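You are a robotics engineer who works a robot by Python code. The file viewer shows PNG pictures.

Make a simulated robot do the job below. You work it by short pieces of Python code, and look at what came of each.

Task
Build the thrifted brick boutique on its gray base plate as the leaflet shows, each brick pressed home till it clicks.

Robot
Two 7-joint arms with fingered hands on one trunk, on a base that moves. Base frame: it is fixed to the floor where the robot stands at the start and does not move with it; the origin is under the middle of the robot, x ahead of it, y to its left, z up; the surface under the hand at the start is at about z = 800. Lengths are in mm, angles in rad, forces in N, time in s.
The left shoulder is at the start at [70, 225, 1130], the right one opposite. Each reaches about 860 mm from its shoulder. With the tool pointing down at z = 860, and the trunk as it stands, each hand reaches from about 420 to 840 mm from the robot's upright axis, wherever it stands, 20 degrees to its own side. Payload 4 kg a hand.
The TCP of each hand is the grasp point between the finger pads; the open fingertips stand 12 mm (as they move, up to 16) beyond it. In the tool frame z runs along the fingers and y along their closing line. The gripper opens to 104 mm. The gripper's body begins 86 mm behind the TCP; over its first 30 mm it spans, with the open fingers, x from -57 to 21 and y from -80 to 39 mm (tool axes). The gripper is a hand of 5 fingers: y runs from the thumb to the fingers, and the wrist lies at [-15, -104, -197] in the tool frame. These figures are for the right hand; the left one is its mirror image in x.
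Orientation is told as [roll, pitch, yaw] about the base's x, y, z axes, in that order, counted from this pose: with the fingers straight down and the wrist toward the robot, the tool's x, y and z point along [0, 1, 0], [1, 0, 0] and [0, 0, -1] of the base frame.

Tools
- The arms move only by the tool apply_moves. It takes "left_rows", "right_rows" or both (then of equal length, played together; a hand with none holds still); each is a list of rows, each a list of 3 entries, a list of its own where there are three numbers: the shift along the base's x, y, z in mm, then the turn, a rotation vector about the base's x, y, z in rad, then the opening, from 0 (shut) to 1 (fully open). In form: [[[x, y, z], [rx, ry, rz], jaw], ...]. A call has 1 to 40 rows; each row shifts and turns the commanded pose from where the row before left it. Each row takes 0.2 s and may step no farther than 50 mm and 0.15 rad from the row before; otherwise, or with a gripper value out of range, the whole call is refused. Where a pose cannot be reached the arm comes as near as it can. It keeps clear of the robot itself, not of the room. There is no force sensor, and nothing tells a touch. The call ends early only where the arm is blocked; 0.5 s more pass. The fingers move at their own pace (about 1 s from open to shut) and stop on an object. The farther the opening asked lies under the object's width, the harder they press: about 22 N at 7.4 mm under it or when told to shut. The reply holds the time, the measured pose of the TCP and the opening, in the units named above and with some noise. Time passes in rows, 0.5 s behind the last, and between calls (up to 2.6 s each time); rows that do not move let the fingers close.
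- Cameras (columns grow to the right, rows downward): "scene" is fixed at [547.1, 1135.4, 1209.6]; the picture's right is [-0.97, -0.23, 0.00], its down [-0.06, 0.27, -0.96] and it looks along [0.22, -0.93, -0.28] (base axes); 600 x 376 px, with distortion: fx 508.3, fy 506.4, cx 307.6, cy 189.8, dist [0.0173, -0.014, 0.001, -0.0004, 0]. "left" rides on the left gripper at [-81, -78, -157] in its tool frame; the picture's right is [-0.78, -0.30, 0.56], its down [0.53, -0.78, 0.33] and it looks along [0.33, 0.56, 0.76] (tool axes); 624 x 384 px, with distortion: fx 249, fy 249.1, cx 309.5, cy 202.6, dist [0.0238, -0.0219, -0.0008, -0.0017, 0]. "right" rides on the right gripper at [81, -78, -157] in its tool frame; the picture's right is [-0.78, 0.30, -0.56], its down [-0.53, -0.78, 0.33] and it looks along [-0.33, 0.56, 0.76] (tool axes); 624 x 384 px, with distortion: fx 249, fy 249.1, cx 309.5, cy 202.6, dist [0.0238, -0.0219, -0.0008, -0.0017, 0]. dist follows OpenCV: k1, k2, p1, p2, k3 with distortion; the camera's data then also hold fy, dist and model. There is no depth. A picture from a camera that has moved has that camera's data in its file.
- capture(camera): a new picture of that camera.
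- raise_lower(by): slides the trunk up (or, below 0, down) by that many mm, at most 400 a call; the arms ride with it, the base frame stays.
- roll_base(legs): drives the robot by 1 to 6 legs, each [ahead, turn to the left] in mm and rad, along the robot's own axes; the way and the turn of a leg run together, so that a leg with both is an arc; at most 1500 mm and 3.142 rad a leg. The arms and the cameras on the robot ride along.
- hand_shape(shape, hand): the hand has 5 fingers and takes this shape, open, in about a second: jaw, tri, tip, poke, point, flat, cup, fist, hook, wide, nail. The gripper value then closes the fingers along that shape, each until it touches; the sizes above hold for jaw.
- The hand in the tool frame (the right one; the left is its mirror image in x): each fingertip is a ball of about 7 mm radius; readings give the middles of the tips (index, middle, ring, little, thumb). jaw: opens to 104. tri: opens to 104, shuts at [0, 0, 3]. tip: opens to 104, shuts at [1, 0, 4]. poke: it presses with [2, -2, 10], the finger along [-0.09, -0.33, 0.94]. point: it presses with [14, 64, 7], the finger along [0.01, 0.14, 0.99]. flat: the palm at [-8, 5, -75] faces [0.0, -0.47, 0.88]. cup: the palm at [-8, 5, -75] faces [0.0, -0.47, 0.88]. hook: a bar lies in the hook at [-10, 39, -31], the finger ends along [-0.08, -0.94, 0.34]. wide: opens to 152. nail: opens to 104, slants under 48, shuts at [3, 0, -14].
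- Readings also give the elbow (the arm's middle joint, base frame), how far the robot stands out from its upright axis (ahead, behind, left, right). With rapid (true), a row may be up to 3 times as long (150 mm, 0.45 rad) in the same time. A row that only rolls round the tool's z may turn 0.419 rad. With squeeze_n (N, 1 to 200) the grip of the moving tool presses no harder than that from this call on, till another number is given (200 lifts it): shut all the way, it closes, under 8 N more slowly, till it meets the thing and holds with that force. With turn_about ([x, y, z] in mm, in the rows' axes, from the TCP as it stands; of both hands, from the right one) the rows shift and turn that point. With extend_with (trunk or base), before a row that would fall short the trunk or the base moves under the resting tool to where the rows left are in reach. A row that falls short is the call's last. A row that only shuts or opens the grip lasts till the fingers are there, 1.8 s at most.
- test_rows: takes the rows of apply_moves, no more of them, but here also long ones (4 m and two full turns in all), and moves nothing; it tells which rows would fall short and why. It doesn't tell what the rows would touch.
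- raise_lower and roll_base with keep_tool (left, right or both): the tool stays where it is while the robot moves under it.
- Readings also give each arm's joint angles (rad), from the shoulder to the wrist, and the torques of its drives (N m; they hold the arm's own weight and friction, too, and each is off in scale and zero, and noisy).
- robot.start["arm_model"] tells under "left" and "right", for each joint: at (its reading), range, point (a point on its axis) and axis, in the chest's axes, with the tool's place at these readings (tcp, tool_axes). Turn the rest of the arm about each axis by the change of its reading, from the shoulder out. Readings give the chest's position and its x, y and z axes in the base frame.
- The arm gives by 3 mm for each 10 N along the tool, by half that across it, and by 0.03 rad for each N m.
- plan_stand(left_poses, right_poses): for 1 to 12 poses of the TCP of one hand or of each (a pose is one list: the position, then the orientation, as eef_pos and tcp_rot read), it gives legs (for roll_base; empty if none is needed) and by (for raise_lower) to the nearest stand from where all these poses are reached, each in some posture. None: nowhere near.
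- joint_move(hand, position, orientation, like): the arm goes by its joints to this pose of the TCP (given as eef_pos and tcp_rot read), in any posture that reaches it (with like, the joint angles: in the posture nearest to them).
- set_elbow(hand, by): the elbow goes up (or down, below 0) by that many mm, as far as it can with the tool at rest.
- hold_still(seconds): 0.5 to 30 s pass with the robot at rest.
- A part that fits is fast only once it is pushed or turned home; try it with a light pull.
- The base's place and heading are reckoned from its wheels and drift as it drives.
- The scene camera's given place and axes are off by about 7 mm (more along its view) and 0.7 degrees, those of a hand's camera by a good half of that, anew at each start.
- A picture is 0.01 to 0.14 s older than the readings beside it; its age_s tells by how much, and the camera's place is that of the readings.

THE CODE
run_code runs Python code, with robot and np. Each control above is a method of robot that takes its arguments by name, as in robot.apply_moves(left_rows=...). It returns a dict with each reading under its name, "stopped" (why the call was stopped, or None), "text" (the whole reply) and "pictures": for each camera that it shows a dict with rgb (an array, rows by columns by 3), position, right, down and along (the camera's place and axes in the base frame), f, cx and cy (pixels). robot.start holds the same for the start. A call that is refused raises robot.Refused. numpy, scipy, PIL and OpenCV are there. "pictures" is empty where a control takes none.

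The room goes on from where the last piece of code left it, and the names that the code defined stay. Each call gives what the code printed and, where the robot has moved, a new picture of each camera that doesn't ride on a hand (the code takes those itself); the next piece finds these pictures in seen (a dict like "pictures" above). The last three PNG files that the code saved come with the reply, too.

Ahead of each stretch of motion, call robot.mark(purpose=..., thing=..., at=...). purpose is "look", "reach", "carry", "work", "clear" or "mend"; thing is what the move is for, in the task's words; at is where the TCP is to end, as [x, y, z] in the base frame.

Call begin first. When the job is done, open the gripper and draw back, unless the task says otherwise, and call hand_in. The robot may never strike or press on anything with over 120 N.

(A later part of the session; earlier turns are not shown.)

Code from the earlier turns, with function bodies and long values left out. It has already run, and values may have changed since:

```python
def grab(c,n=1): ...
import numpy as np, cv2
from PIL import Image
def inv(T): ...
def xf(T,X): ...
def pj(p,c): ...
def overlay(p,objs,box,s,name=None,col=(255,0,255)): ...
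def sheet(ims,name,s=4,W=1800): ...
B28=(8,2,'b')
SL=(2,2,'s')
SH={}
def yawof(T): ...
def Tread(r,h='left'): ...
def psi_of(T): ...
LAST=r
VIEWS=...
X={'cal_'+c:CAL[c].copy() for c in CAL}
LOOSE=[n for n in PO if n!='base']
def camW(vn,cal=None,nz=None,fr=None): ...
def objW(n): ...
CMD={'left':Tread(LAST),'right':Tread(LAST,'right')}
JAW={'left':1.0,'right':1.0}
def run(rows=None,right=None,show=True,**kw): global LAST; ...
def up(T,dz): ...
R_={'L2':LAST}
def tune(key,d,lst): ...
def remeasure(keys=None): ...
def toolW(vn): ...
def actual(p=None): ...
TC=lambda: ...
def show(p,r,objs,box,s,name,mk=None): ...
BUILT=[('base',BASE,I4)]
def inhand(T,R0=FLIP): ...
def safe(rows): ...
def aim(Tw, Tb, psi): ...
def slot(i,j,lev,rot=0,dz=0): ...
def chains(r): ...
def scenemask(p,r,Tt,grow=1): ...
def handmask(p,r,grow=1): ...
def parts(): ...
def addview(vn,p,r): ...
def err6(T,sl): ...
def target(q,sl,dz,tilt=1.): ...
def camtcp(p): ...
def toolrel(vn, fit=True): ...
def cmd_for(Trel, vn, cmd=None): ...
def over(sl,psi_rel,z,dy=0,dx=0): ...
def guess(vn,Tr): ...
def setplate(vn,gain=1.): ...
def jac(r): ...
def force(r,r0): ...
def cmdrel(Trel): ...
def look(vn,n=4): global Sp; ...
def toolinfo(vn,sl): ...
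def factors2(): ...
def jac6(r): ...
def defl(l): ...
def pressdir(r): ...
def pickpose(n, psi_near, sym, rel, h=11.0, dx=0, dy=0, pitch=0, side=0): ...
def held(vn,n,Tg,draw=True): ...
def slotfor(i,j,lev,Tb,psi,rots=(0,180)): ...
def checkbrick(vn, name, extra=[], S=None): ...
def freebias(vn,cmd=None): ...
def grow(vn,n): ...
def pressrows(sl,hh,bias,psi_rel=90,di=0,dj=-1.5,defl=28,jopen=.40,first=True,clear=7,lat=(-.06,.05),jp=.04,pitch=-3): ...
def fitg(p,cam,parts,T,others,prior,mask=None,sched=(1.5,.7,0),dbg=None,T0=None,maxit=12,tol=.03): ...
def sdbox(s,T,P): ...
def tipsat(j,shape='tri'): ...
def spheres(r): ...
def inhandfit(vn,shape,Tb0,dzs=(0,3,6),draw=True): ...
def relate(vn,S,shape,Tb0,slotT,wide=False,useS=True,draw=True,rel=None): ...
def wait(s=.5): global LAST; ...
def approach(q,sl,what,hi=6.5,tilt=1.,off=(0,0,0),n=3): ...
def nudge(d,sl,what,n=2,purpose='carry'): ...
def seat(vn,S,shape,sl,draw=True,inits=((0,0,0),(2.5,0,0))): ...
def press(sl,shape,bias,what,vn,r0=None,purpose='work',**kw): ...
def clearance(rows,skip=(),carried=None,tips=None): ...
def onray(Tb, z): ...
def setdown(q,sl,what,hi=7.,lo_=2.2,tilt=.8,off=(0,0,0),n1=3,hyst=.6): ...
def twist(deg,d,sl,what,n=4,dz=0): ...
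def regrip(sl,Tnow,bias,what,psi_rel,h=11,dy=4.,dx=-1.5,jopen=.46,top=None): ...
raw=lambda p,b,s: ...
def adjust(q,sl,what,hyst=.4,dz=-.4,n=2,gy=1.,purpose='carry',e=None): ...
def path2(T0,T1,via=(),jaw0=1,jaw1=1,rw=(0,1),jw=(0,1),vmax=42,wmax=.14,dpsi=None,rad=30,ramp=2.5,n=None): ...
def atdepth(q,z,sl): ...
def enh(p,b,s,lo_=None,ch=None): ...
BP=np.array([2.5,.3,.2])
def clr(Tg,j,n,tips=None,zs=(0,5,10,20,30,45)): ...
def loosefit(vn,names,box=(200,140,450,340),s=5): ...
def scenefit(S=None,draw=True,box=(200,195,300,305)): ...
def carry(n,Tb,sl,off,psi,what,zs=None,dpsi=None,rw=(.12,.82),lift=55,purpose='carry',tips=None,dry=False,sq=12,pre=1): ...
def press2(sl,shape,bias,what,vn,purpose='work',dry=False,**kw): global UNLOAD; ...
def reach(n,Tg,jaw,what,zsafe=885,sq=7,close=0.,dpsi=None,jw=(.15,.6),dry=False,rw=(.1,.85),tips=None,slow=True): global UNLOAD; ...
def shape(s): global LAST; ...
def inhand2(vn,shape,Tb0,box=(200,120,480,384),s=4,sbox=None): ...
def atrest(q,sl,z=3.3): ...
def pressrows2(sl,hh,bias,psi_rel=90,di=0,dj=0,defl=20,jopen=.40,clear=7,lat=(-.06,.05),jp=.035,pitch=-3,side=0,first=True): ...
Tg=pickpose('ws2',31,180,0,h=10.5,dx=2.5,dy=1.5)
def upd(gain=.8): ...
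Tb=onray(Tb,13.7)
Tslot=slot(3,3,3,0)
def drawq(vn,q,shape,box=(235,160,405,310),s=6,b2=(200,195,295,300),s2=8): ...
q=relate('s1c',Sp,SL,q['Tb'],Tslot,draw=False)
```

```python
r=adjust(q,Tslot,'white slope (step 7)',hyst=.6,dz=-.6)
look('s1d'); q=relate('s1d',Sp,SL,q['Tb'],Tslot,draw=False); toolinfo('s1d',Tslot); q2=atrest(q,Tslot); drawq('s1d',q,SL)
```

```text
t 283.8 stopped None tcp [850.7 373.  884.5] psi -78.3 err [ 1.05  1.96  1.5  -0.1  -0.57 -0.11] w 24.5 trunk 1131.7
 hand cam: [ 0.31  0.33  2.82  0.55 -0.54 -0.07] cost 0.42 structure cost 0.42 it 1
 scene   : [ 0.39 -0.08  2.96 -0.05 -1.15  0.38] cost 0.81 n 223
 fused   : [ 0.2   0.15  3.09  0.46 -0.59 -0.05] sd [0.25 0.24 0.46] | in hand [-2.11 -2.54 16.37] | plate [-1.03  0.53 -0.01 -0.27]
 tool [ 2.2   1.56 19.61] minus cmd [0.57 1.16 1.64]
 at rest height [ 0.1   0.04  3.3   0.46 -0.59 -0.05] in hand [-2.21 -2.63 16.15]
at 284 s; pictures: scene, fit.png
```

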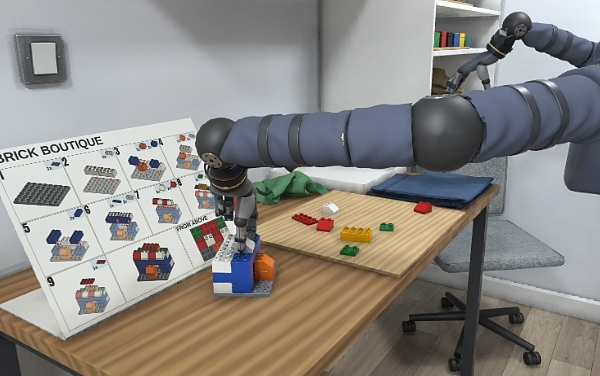

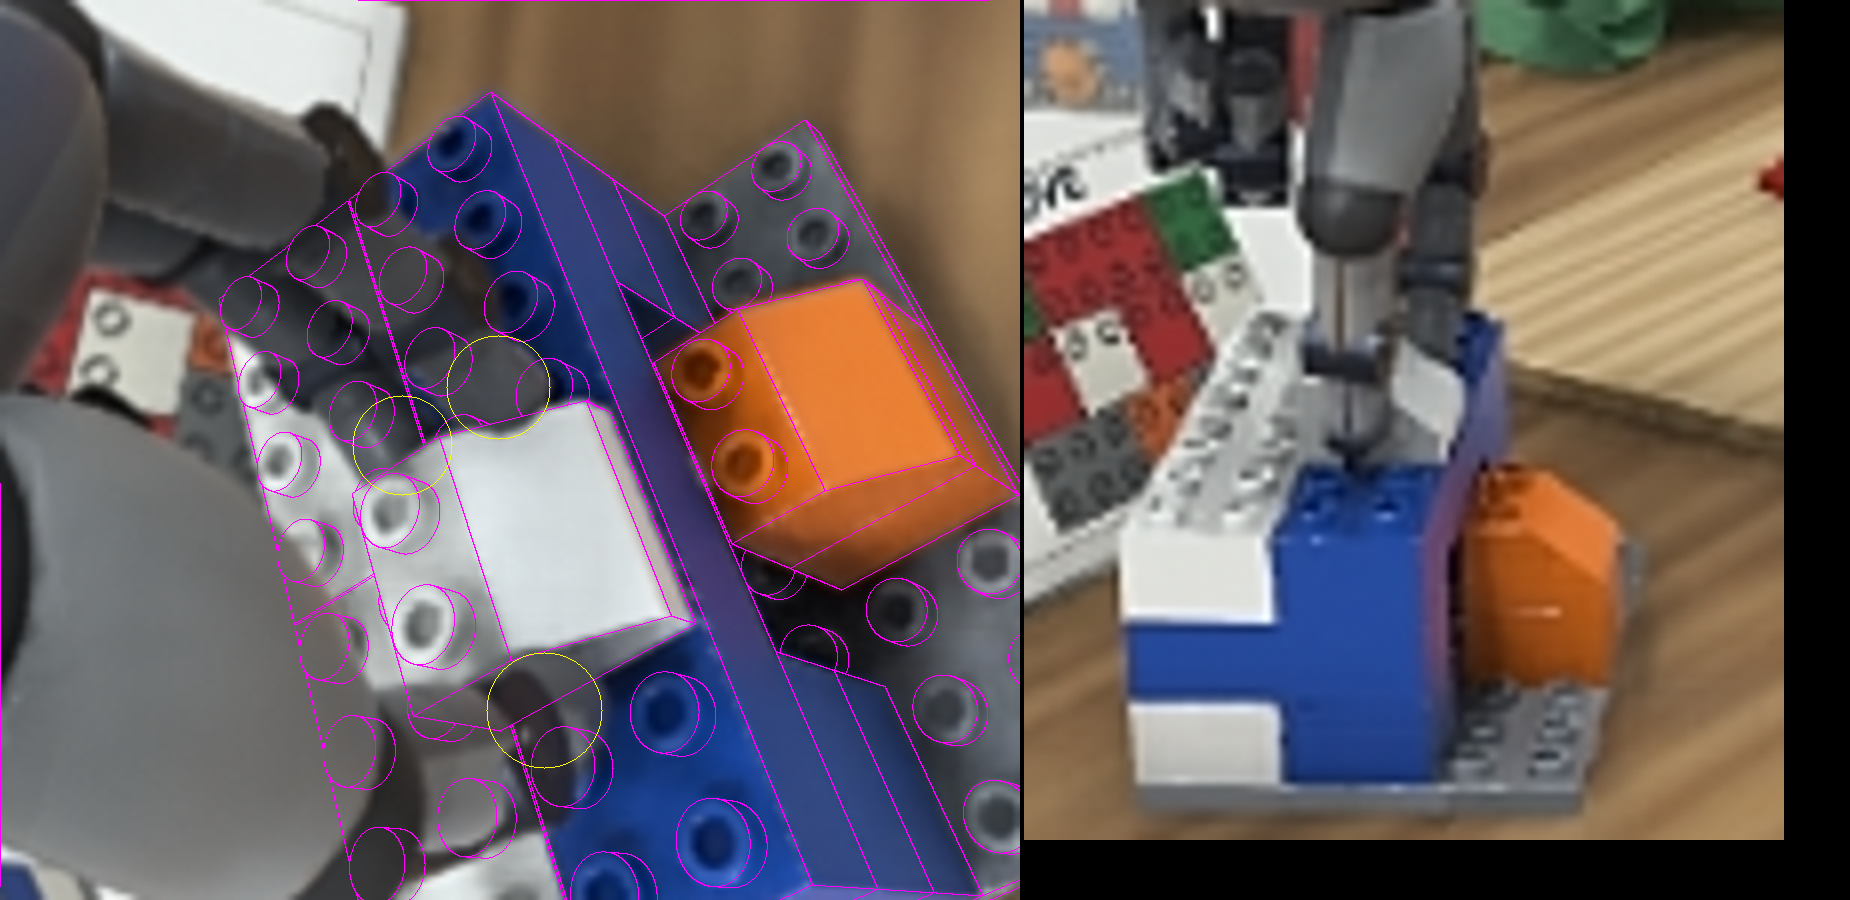

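```python
setplate('s1d',.4); bias=np.array([2.2,1.8,1.3])
e=press2(Tslot,SL,bias,'white slope (step 7)','s1e',psi_rel=90,di=-1,dj=-2.0,defl=21,pitch=-10,jp=.03,jopen=.42)
```

```text
t 289.3 stopped None tcp [847.2 375.  896.6] psi 12.0 err [ 4.41  0.66 21.4   0.11 -1.93  0.55] w 3.7 trunk 1132.6
 tips [[-8.1, 6.9, 2.9], [8.9, 7.3, 3.0]] [-0.2, -9.7, 3.5] force [-0.11  4.12 26.16]
 seat (hand cam): z -1.75 tilt -4.2 -2.2 corners [-1.19 -3.49 -0.01 -2.31] cost 0.37 n 1400 structure 0.44 plate [ 1.65  1.54 -0.95 -0.32]
 seat (scene)   : z 0.57 tilt -1.3 0.5 n 383
 tool [-1.73 -1.06 31.62] minus cmd [ 4.24  1.65 21.45]
at 289 s; pictures: scene, fit.png
```

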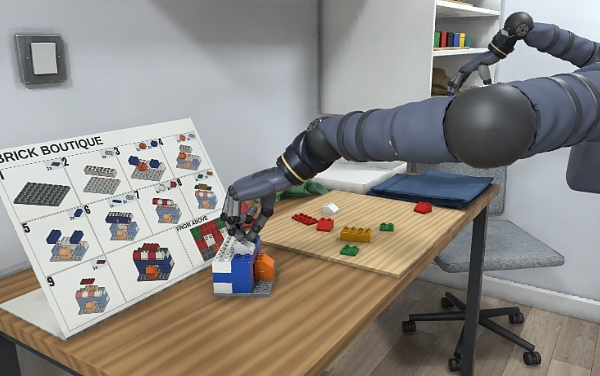

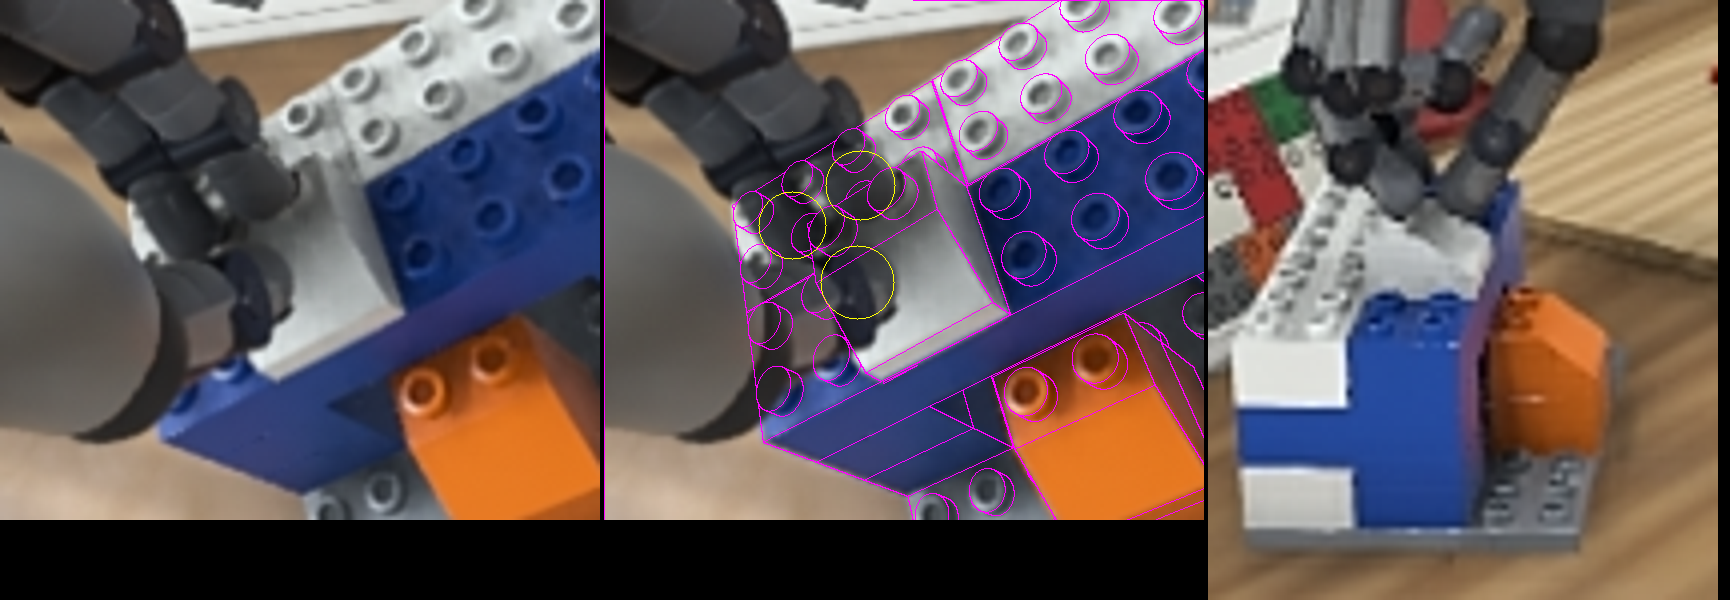

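```python
BUILT.append(('ws2',SL,Tslot)); setplate('s1e',.3)
Tg=pickpose('rs1',-96,360,90,h=7.5,dx=-.5,dy=1,pitch=-3); print(psi_of(Tg),clr(Tg,.47,'rs1'))
r=reach('rs1',Tg,.47,'red slope (step 7)',zsafe=940,sq=7)
Tb0=held('s2a','rs1',Tg); print(np.round(xf(inv(Tb0),np.array(LAST['left_fingertips']))[[0,1,4]],1))
c=pj(Sp,xf(inv(camW('S0')),Tread(LAST)[:3,3][None]))[0].astype(int); sheet([np.array(Image.open('fit.png').convert('RGB')),raw(Sp,(c[0]-30,c[1]-40,c[0]+30,c[1]+25),12)],'fit.png',1,W=1800)
```

```text
-95.34092963985302 {'rp': 10.6}
 clearance {'leaflet': 106.1, 'rp': 13.1}
t 296.4 stopped None tcp [768.   92.4 822.8] psi -94.9 err [ 3.15  0.43  2.39  0.05 -0.35  0.42] w 24.2 trunk 1131.2
24 rows; tips [[-7.9, 13.0, 4.4], [8.9, 12.0, 4.4], [24.5, -6.4, -58.6], [36.4, -8.2, -65.7], [0.0, -29.3, 2.1]]
 in hand [-0.9  -8.16 14.11] turn [-0.88 -0.27 -2.61] planned [ 0.5  -1.39 10.79] cost 0.44
[[  8.   20.4  10.4]
 [ -8.8  20.2  10.5]
 [ -1.8 -21.5  11.2]]
at 296 s; pictures: scene, fit.png
```

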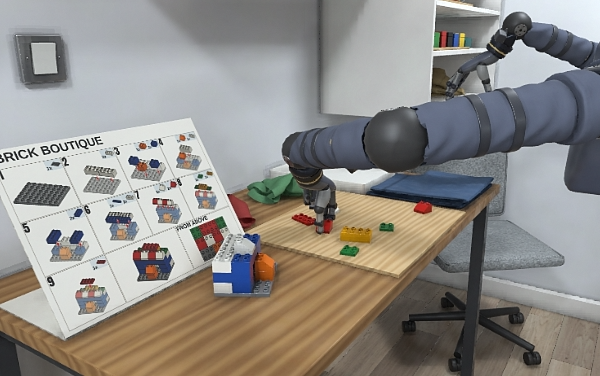

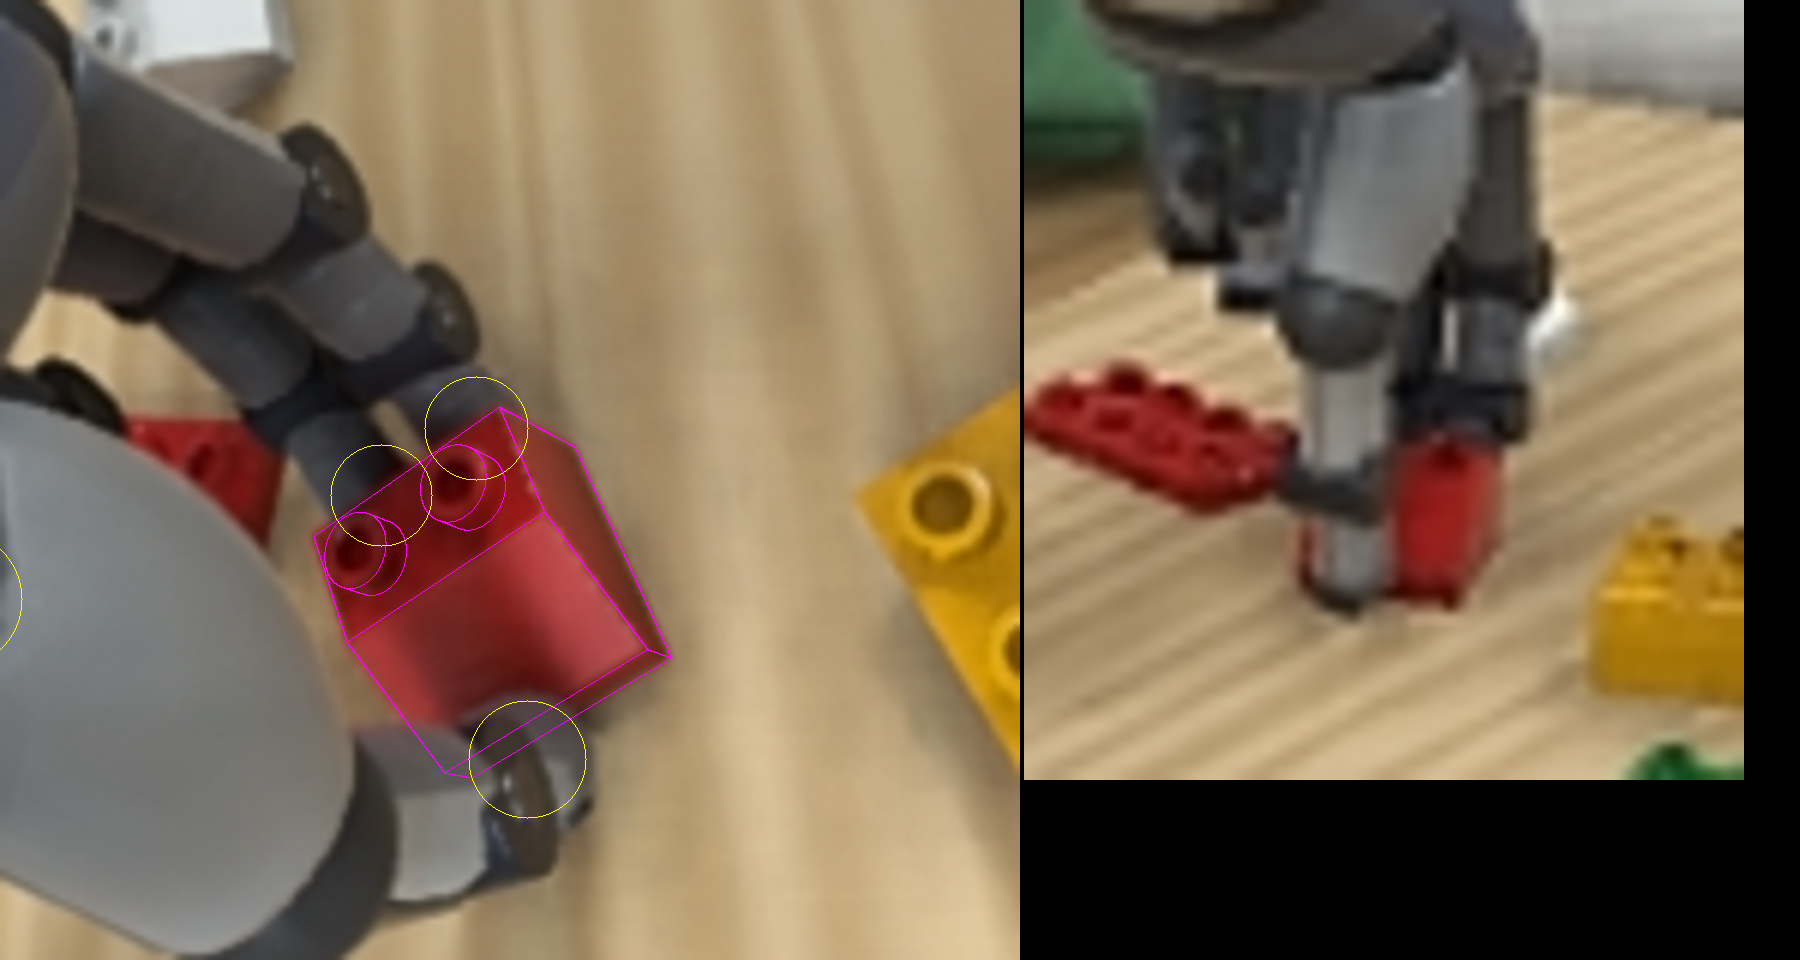

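```python
j=JAW['left']; rows=[[[0,0,d],[0,0,0],j] for d in(2.,3.,5.,6.,3.)]; safe(rows)
robot.mark(purpose='carry',thing='red slope (step 7)',at=(up(CMD['left'],19)[:3,3]+BP).tolist()); r=run(rows,squeeze_n=7); print(r['left_fingertips'])
Tb=inhand2('s2b',SL,Tb0,box=(240,160,410,320),s=6)
```

```text
t 297.9 stopped None tcp [766.7  92.7 838.2] psi -94.9 err [ 1.85  0.73 -1.21 -0.04 -0.05  0.4 ] w 14.8 trunk 1130.8
[[-7.5, 8.7, 2.8], [8.2, 7.3, 3.2], [25.0, -4.5, -66.0], [37.0, -5.0, -71.2], [0.7, -22.0, 3.7]]
 in hand [-0.83 -8.51 21.95] turn [-21.54  -0.19   1.84] cost 0.40
 tips in brick frame  [[7.2, 22.5, 12.2], [-8.5, 21.3, 12.6], [-1.3, -6.6, 21.7]]
at 298 s; pictures: scene, fit.png
```

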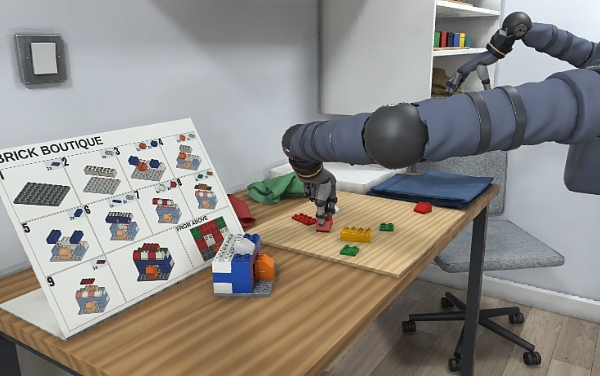

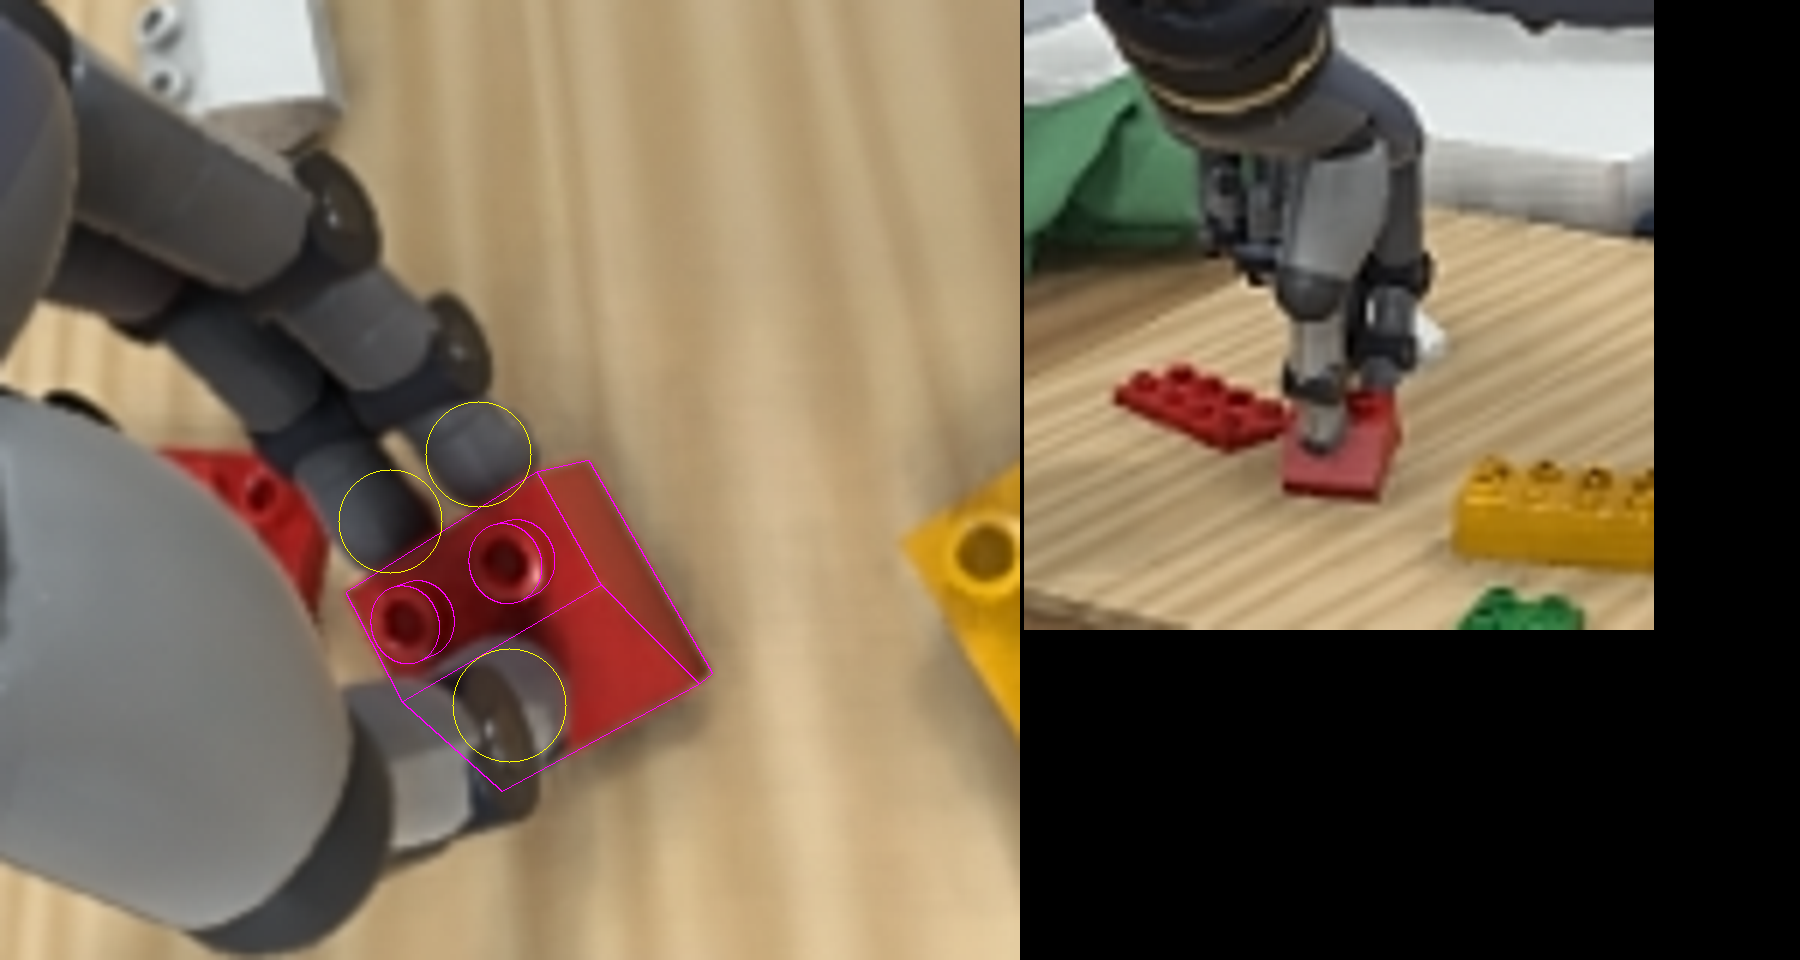

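```python
print('front edge z',xf(Tread(LAST)@Tb,np.array([[-15,-15.8,0],[15,-15.8,0]]))[:,2])
j=JAW['left']; rows=[[[0,0,d],[0,0,0],j] for d in(2.5,2.5)]; safe(rows)
robot.mark(purpose='mend',thing='red slope (step 7)',at=(up(CMD['left'],5)[:3,3]+BP).tolist()); r=run(rows); print(r['left_fingertips'])
Tb1=Tb; Tb=inhand2('s2c',SL,Tb1,box=(240,160,410,320),s=6); print('front edge z',xf(Tread(LAST)@Tb,np.array([[-15,-15.8,0],[15,-15.8,0]]))[:,2])
```

```text
front edge z [809.53 810.07]
t 298.8 stopped None tcp [767.2  92.8 843.4] psi -94.9 err [ 2.35  0.83 -1.01 -0.11 -0.16  0.41] w 12.7 trunk 1130.8
[[-7.3, 6.8, 3.8], [8.2, 7.3, 3.2], [25.0, -4.5, -66.0], [37.0, -5.0, -71.2], [0.5, -20.6, 2.4]]
 in hand [-0.52 -8.72 22.33] turn [-1.56  1.2  -0.53] cost 0.37
 tips in brick frame  [[7.0, 21.0, 11.8], [-8.5, 21.9, 12.1], [-1.3, -3.9, 22.8]]
front edge z [814.25 814.13]
at 299 s; pictures: scene, fit.png
```

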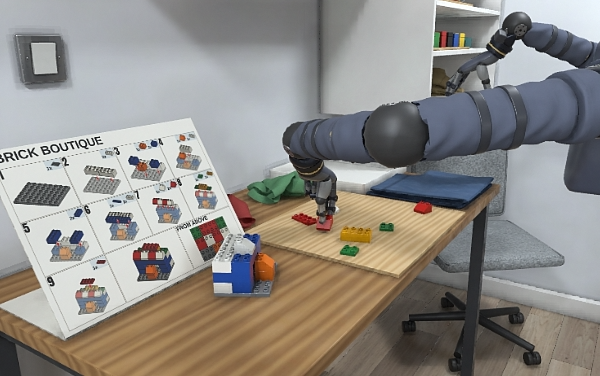

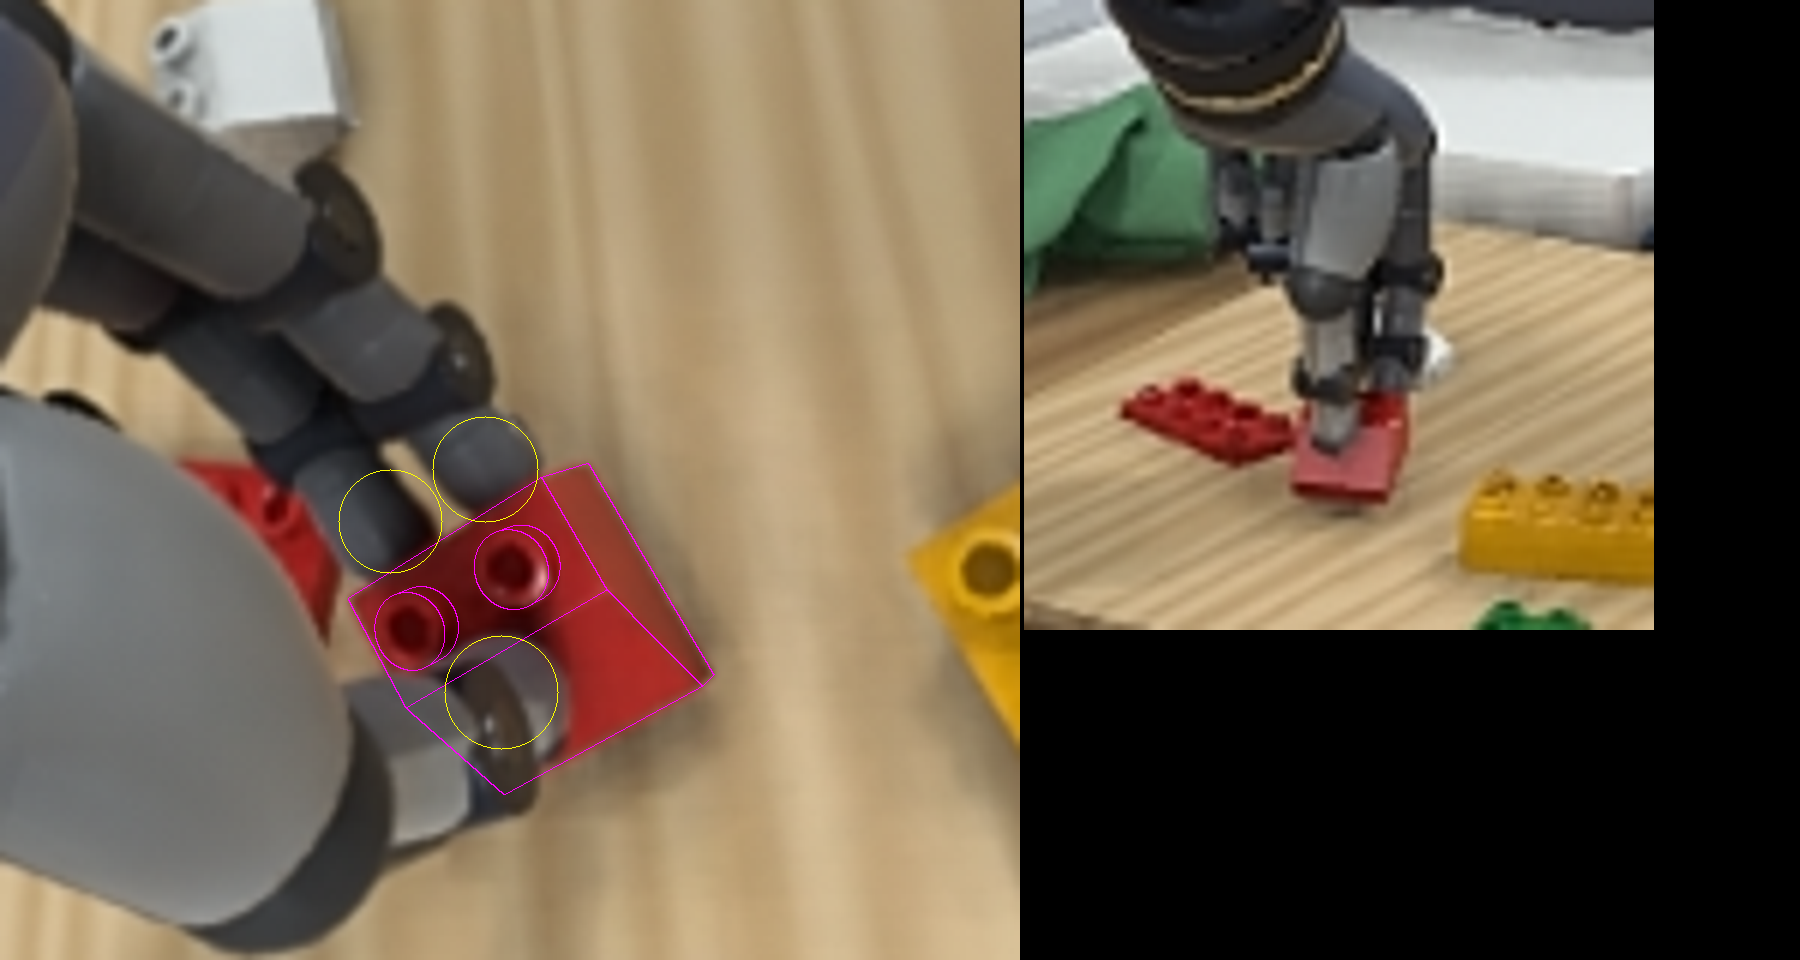

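```python
wait(2.)
Tb1=Tb; Tb=inhand2('s2d',SL,Tb1,box=(240,160,410,320),s=6); print('front edge z',xf(Tread(LAST)@Tb,np.array([[-15,-15.8,0],[15,-15.8,0]]))[:,2])
```

```text
t 300.8 err [ 2.35  0.63 -1.11] w 12.6 tips [[-8.5, 6.7, 3.5], [9.1, 6.9, 3.6]] [1.8, -20.9, 2.6]
 in hand [ 0.02 -8.67 22.87] turn [-0.04 -0.57  2.01] cost 0.38
 tips in brick frame  [[8.4, 21.4, 12.5], [-9.2, 21.3, 12.5], [-1.4, -4.2, 23.3]]
front edge z [813.45 813.64]
at 301 s; pictures: scene, fit.png
```

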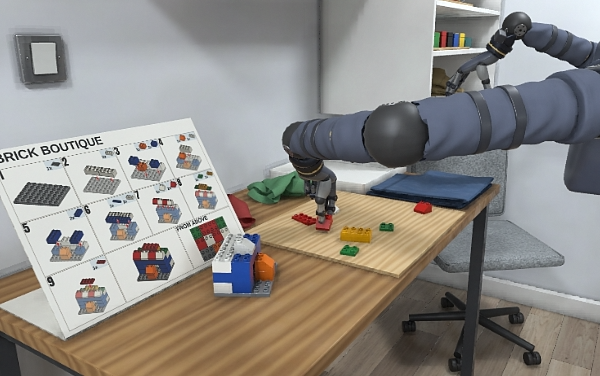

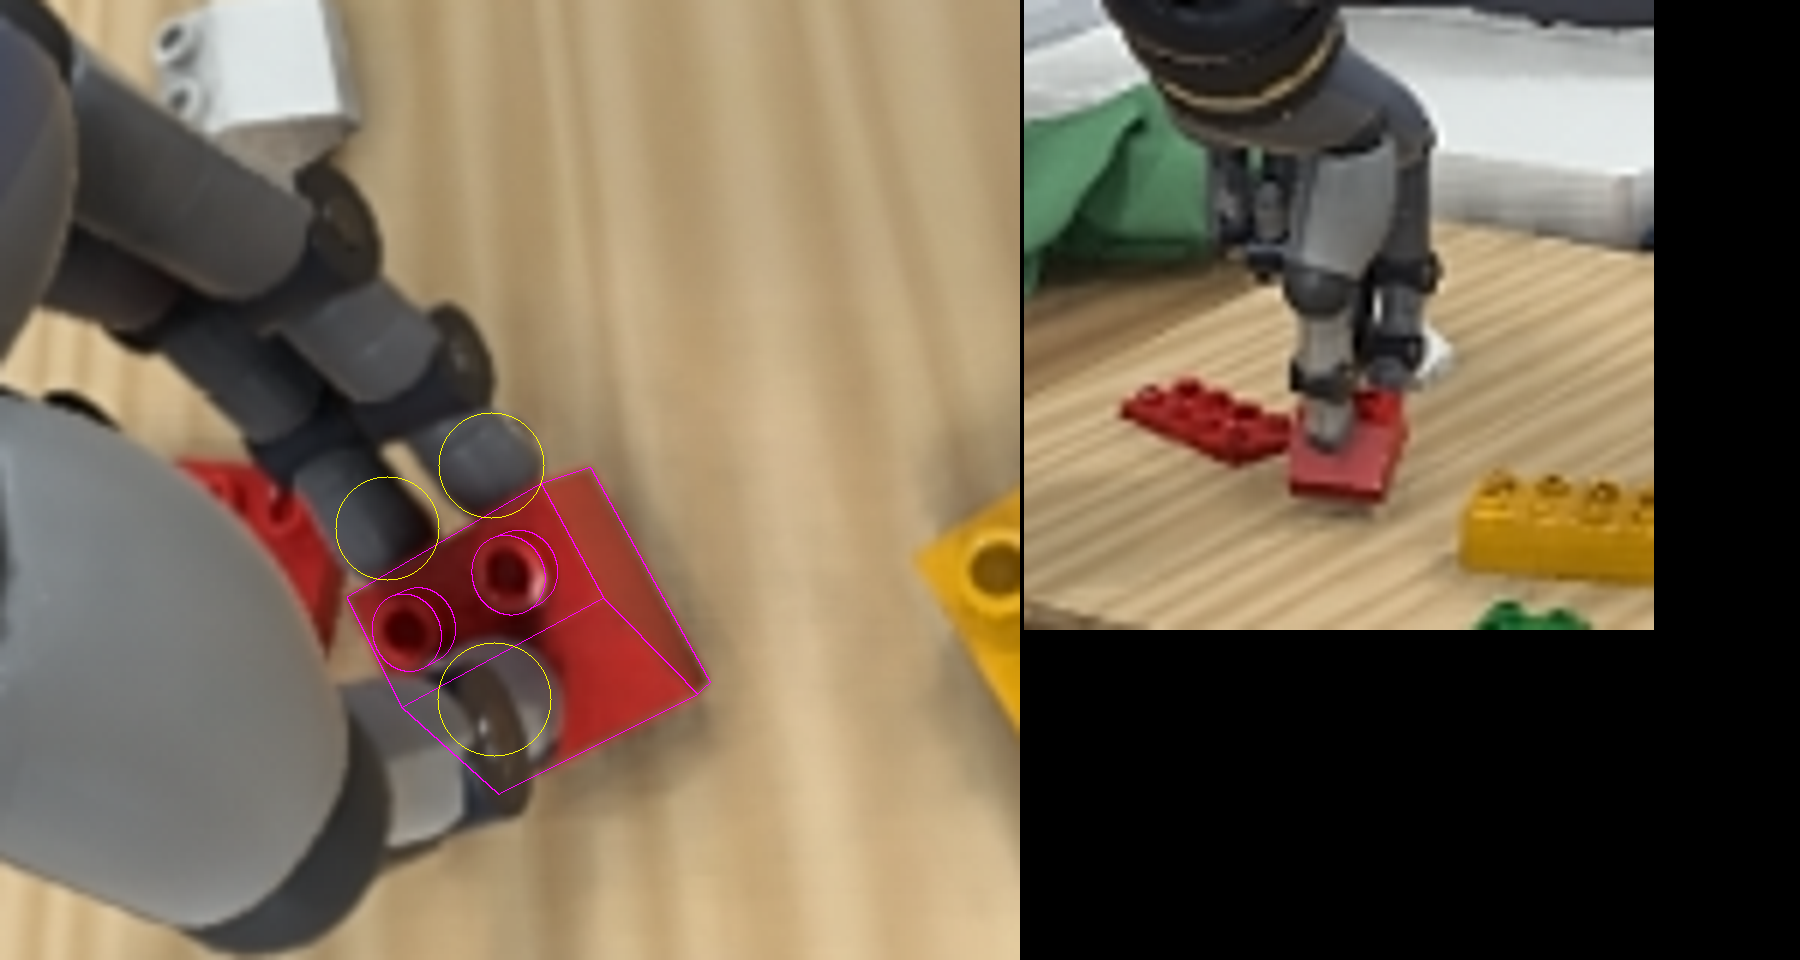

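```python
upd(); Tslot=slot(1,3,3,0)
rows=carry('rs1',Tb,Tslot,[-7,0,16],13,'red slope (step 7)',lift=45,pre=0,sq=7,dry=True); print(len(rows))
r=carry('rs1',Tb,Tslot,[-7,0,16],13,'red slope (step 7)',lift=45,pre=0,sq=7)
look('s2e'); q=relate('s2e',Sp,SL,Tb,Tslot,wide=True,draw=False); toolinfo('s2e',Tslot); drawq('s2e',q,SL,box=(250,160,420,310),b2=(190,185,295,300),s2=7)
```

```text
scene: plate moved [-2.44 -0.56  0.14  0.01  0.05 -0.04] cost 0.68
 plate [851.28 360.35] -78.7563726689205
 hover psi 12.3
 clearance {'leaflet': 113.3, 'built w5': 11.4, 'built b28': 11.1, 'built ws2': 5.9}
24
 hover psi 12.3
 clearance {'leaflet': 113.3, 'built w5': 11.4, 'built b28': 11.1, 'built ws2': 5.9}
t 305.9 stopped None tcp [856.2 416.8 897.7] psi 12.4 err [ 1.4   1.45 -1.07  0.57 -0.03 -0.15] w 0.0 trunk 1128.7
24 rows; tips [[-8.7, 2.7, 4.6], [9.1, 2.5, 3.5], [25.3, -3.9, -64.8], [37.0, -5.8, -71.1], [0.4, -4.7, 2.6]]
 hand cam: [ -9.39   3.82  -3.63   9.39 -13.53  -8.24] cost 1.00 structure cost 0.50 it 1
 scene   : [ -9.33   8.14   4.64   9.33 -12.82  -8.29] cost 1.40 n 477
 fused   : [ -6.2    5.32   2.83  11.88 -15.14 -11.99] sd [0.39 0.24 0.37] | in hand [-4.15  1.31 31.64] | plate [ 2.76  0.56  1.25 -0.  ]
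 tool [-9.72 15.33 32.96] minus cmd [ 0.32  4.33 -0.78]
at 306 s; pictures: scene, fit.png
```

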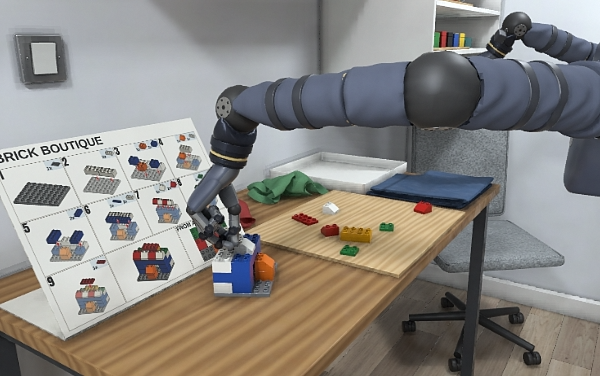

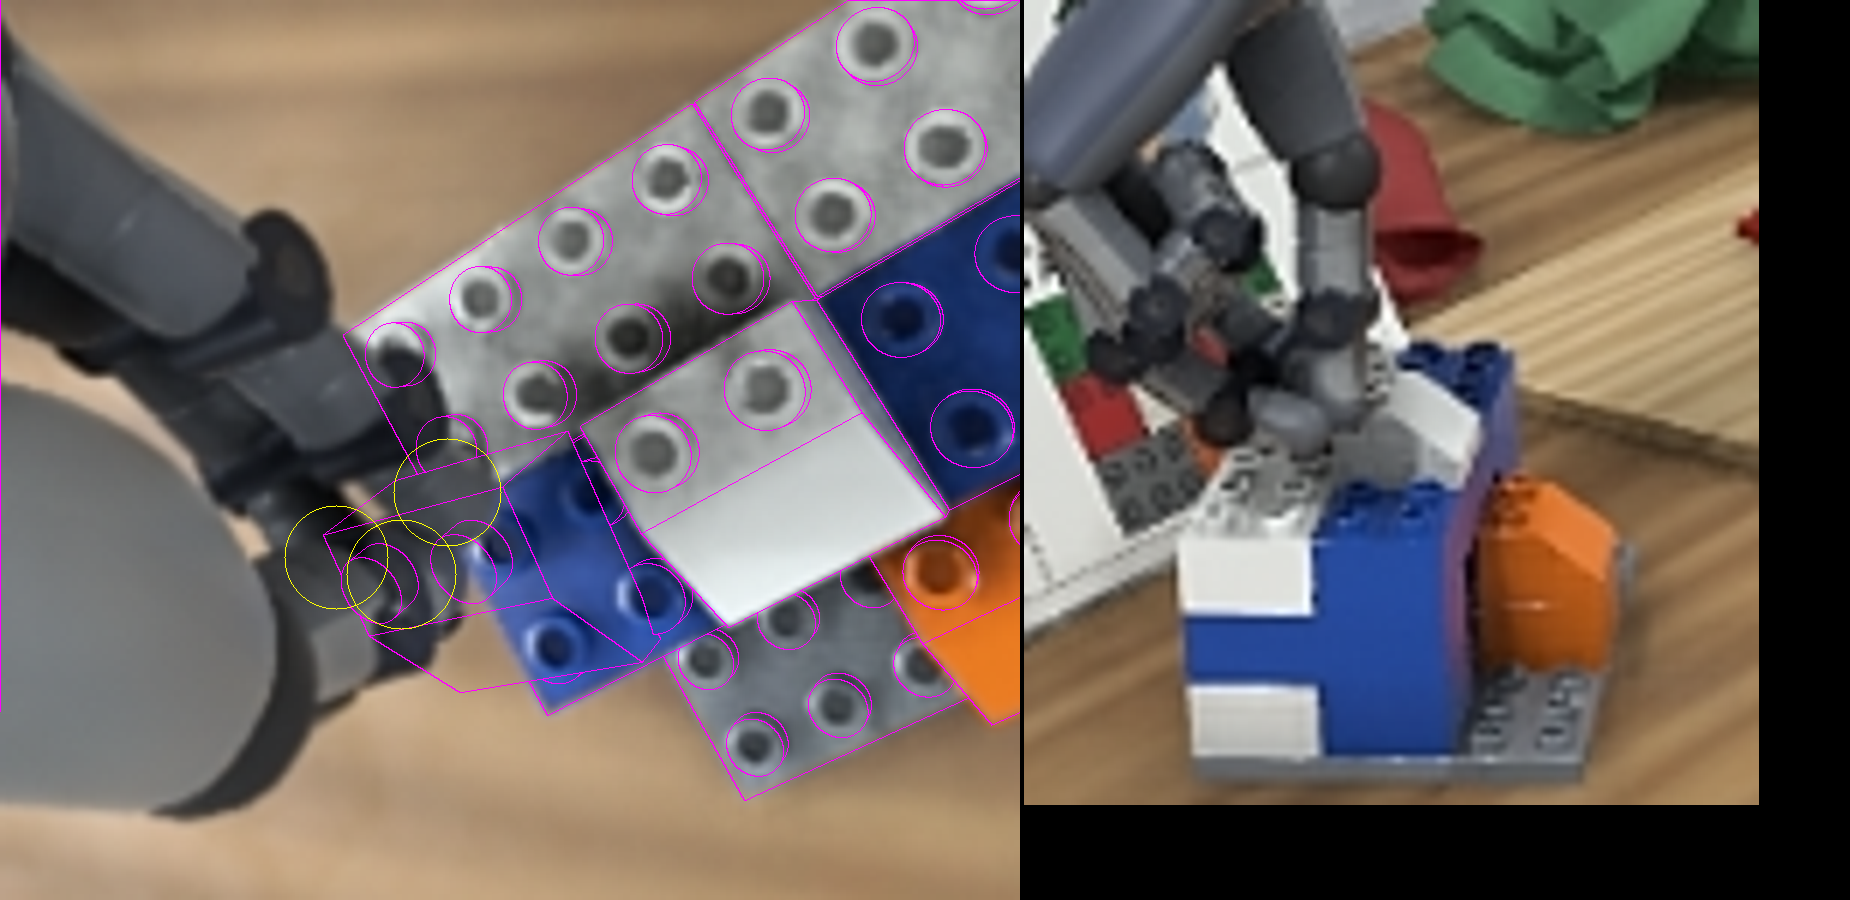

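```python
LOOSE.append('rs1')
S=grab('scene',10); p=grab('left',6); Ci=inv(camW('S0'))
bx=(280,195,400,262)
sheet([raw(S,bx,12),overlay(S,[(SH[n],Ci@objW(n)) for n in LOOSE],bx,12)],'fit.png',1,W=1450)
Image.fromarray(p['rgb']).resize((1248,768),Image.BICUBIC).save('z.png')
checkbrick('s2e','ws2'); checkbrick('s2e','b28')
```

```text
check ws2 [ 0.09 -0.07  1.32 -0.21  0.41 -0.03] n 2448
 check b28 [ 0.08 -0.16 -0.76 -0.36 -0.42 -0.03] n 6354
at 306 s; pictures: fit.png, z.png
```

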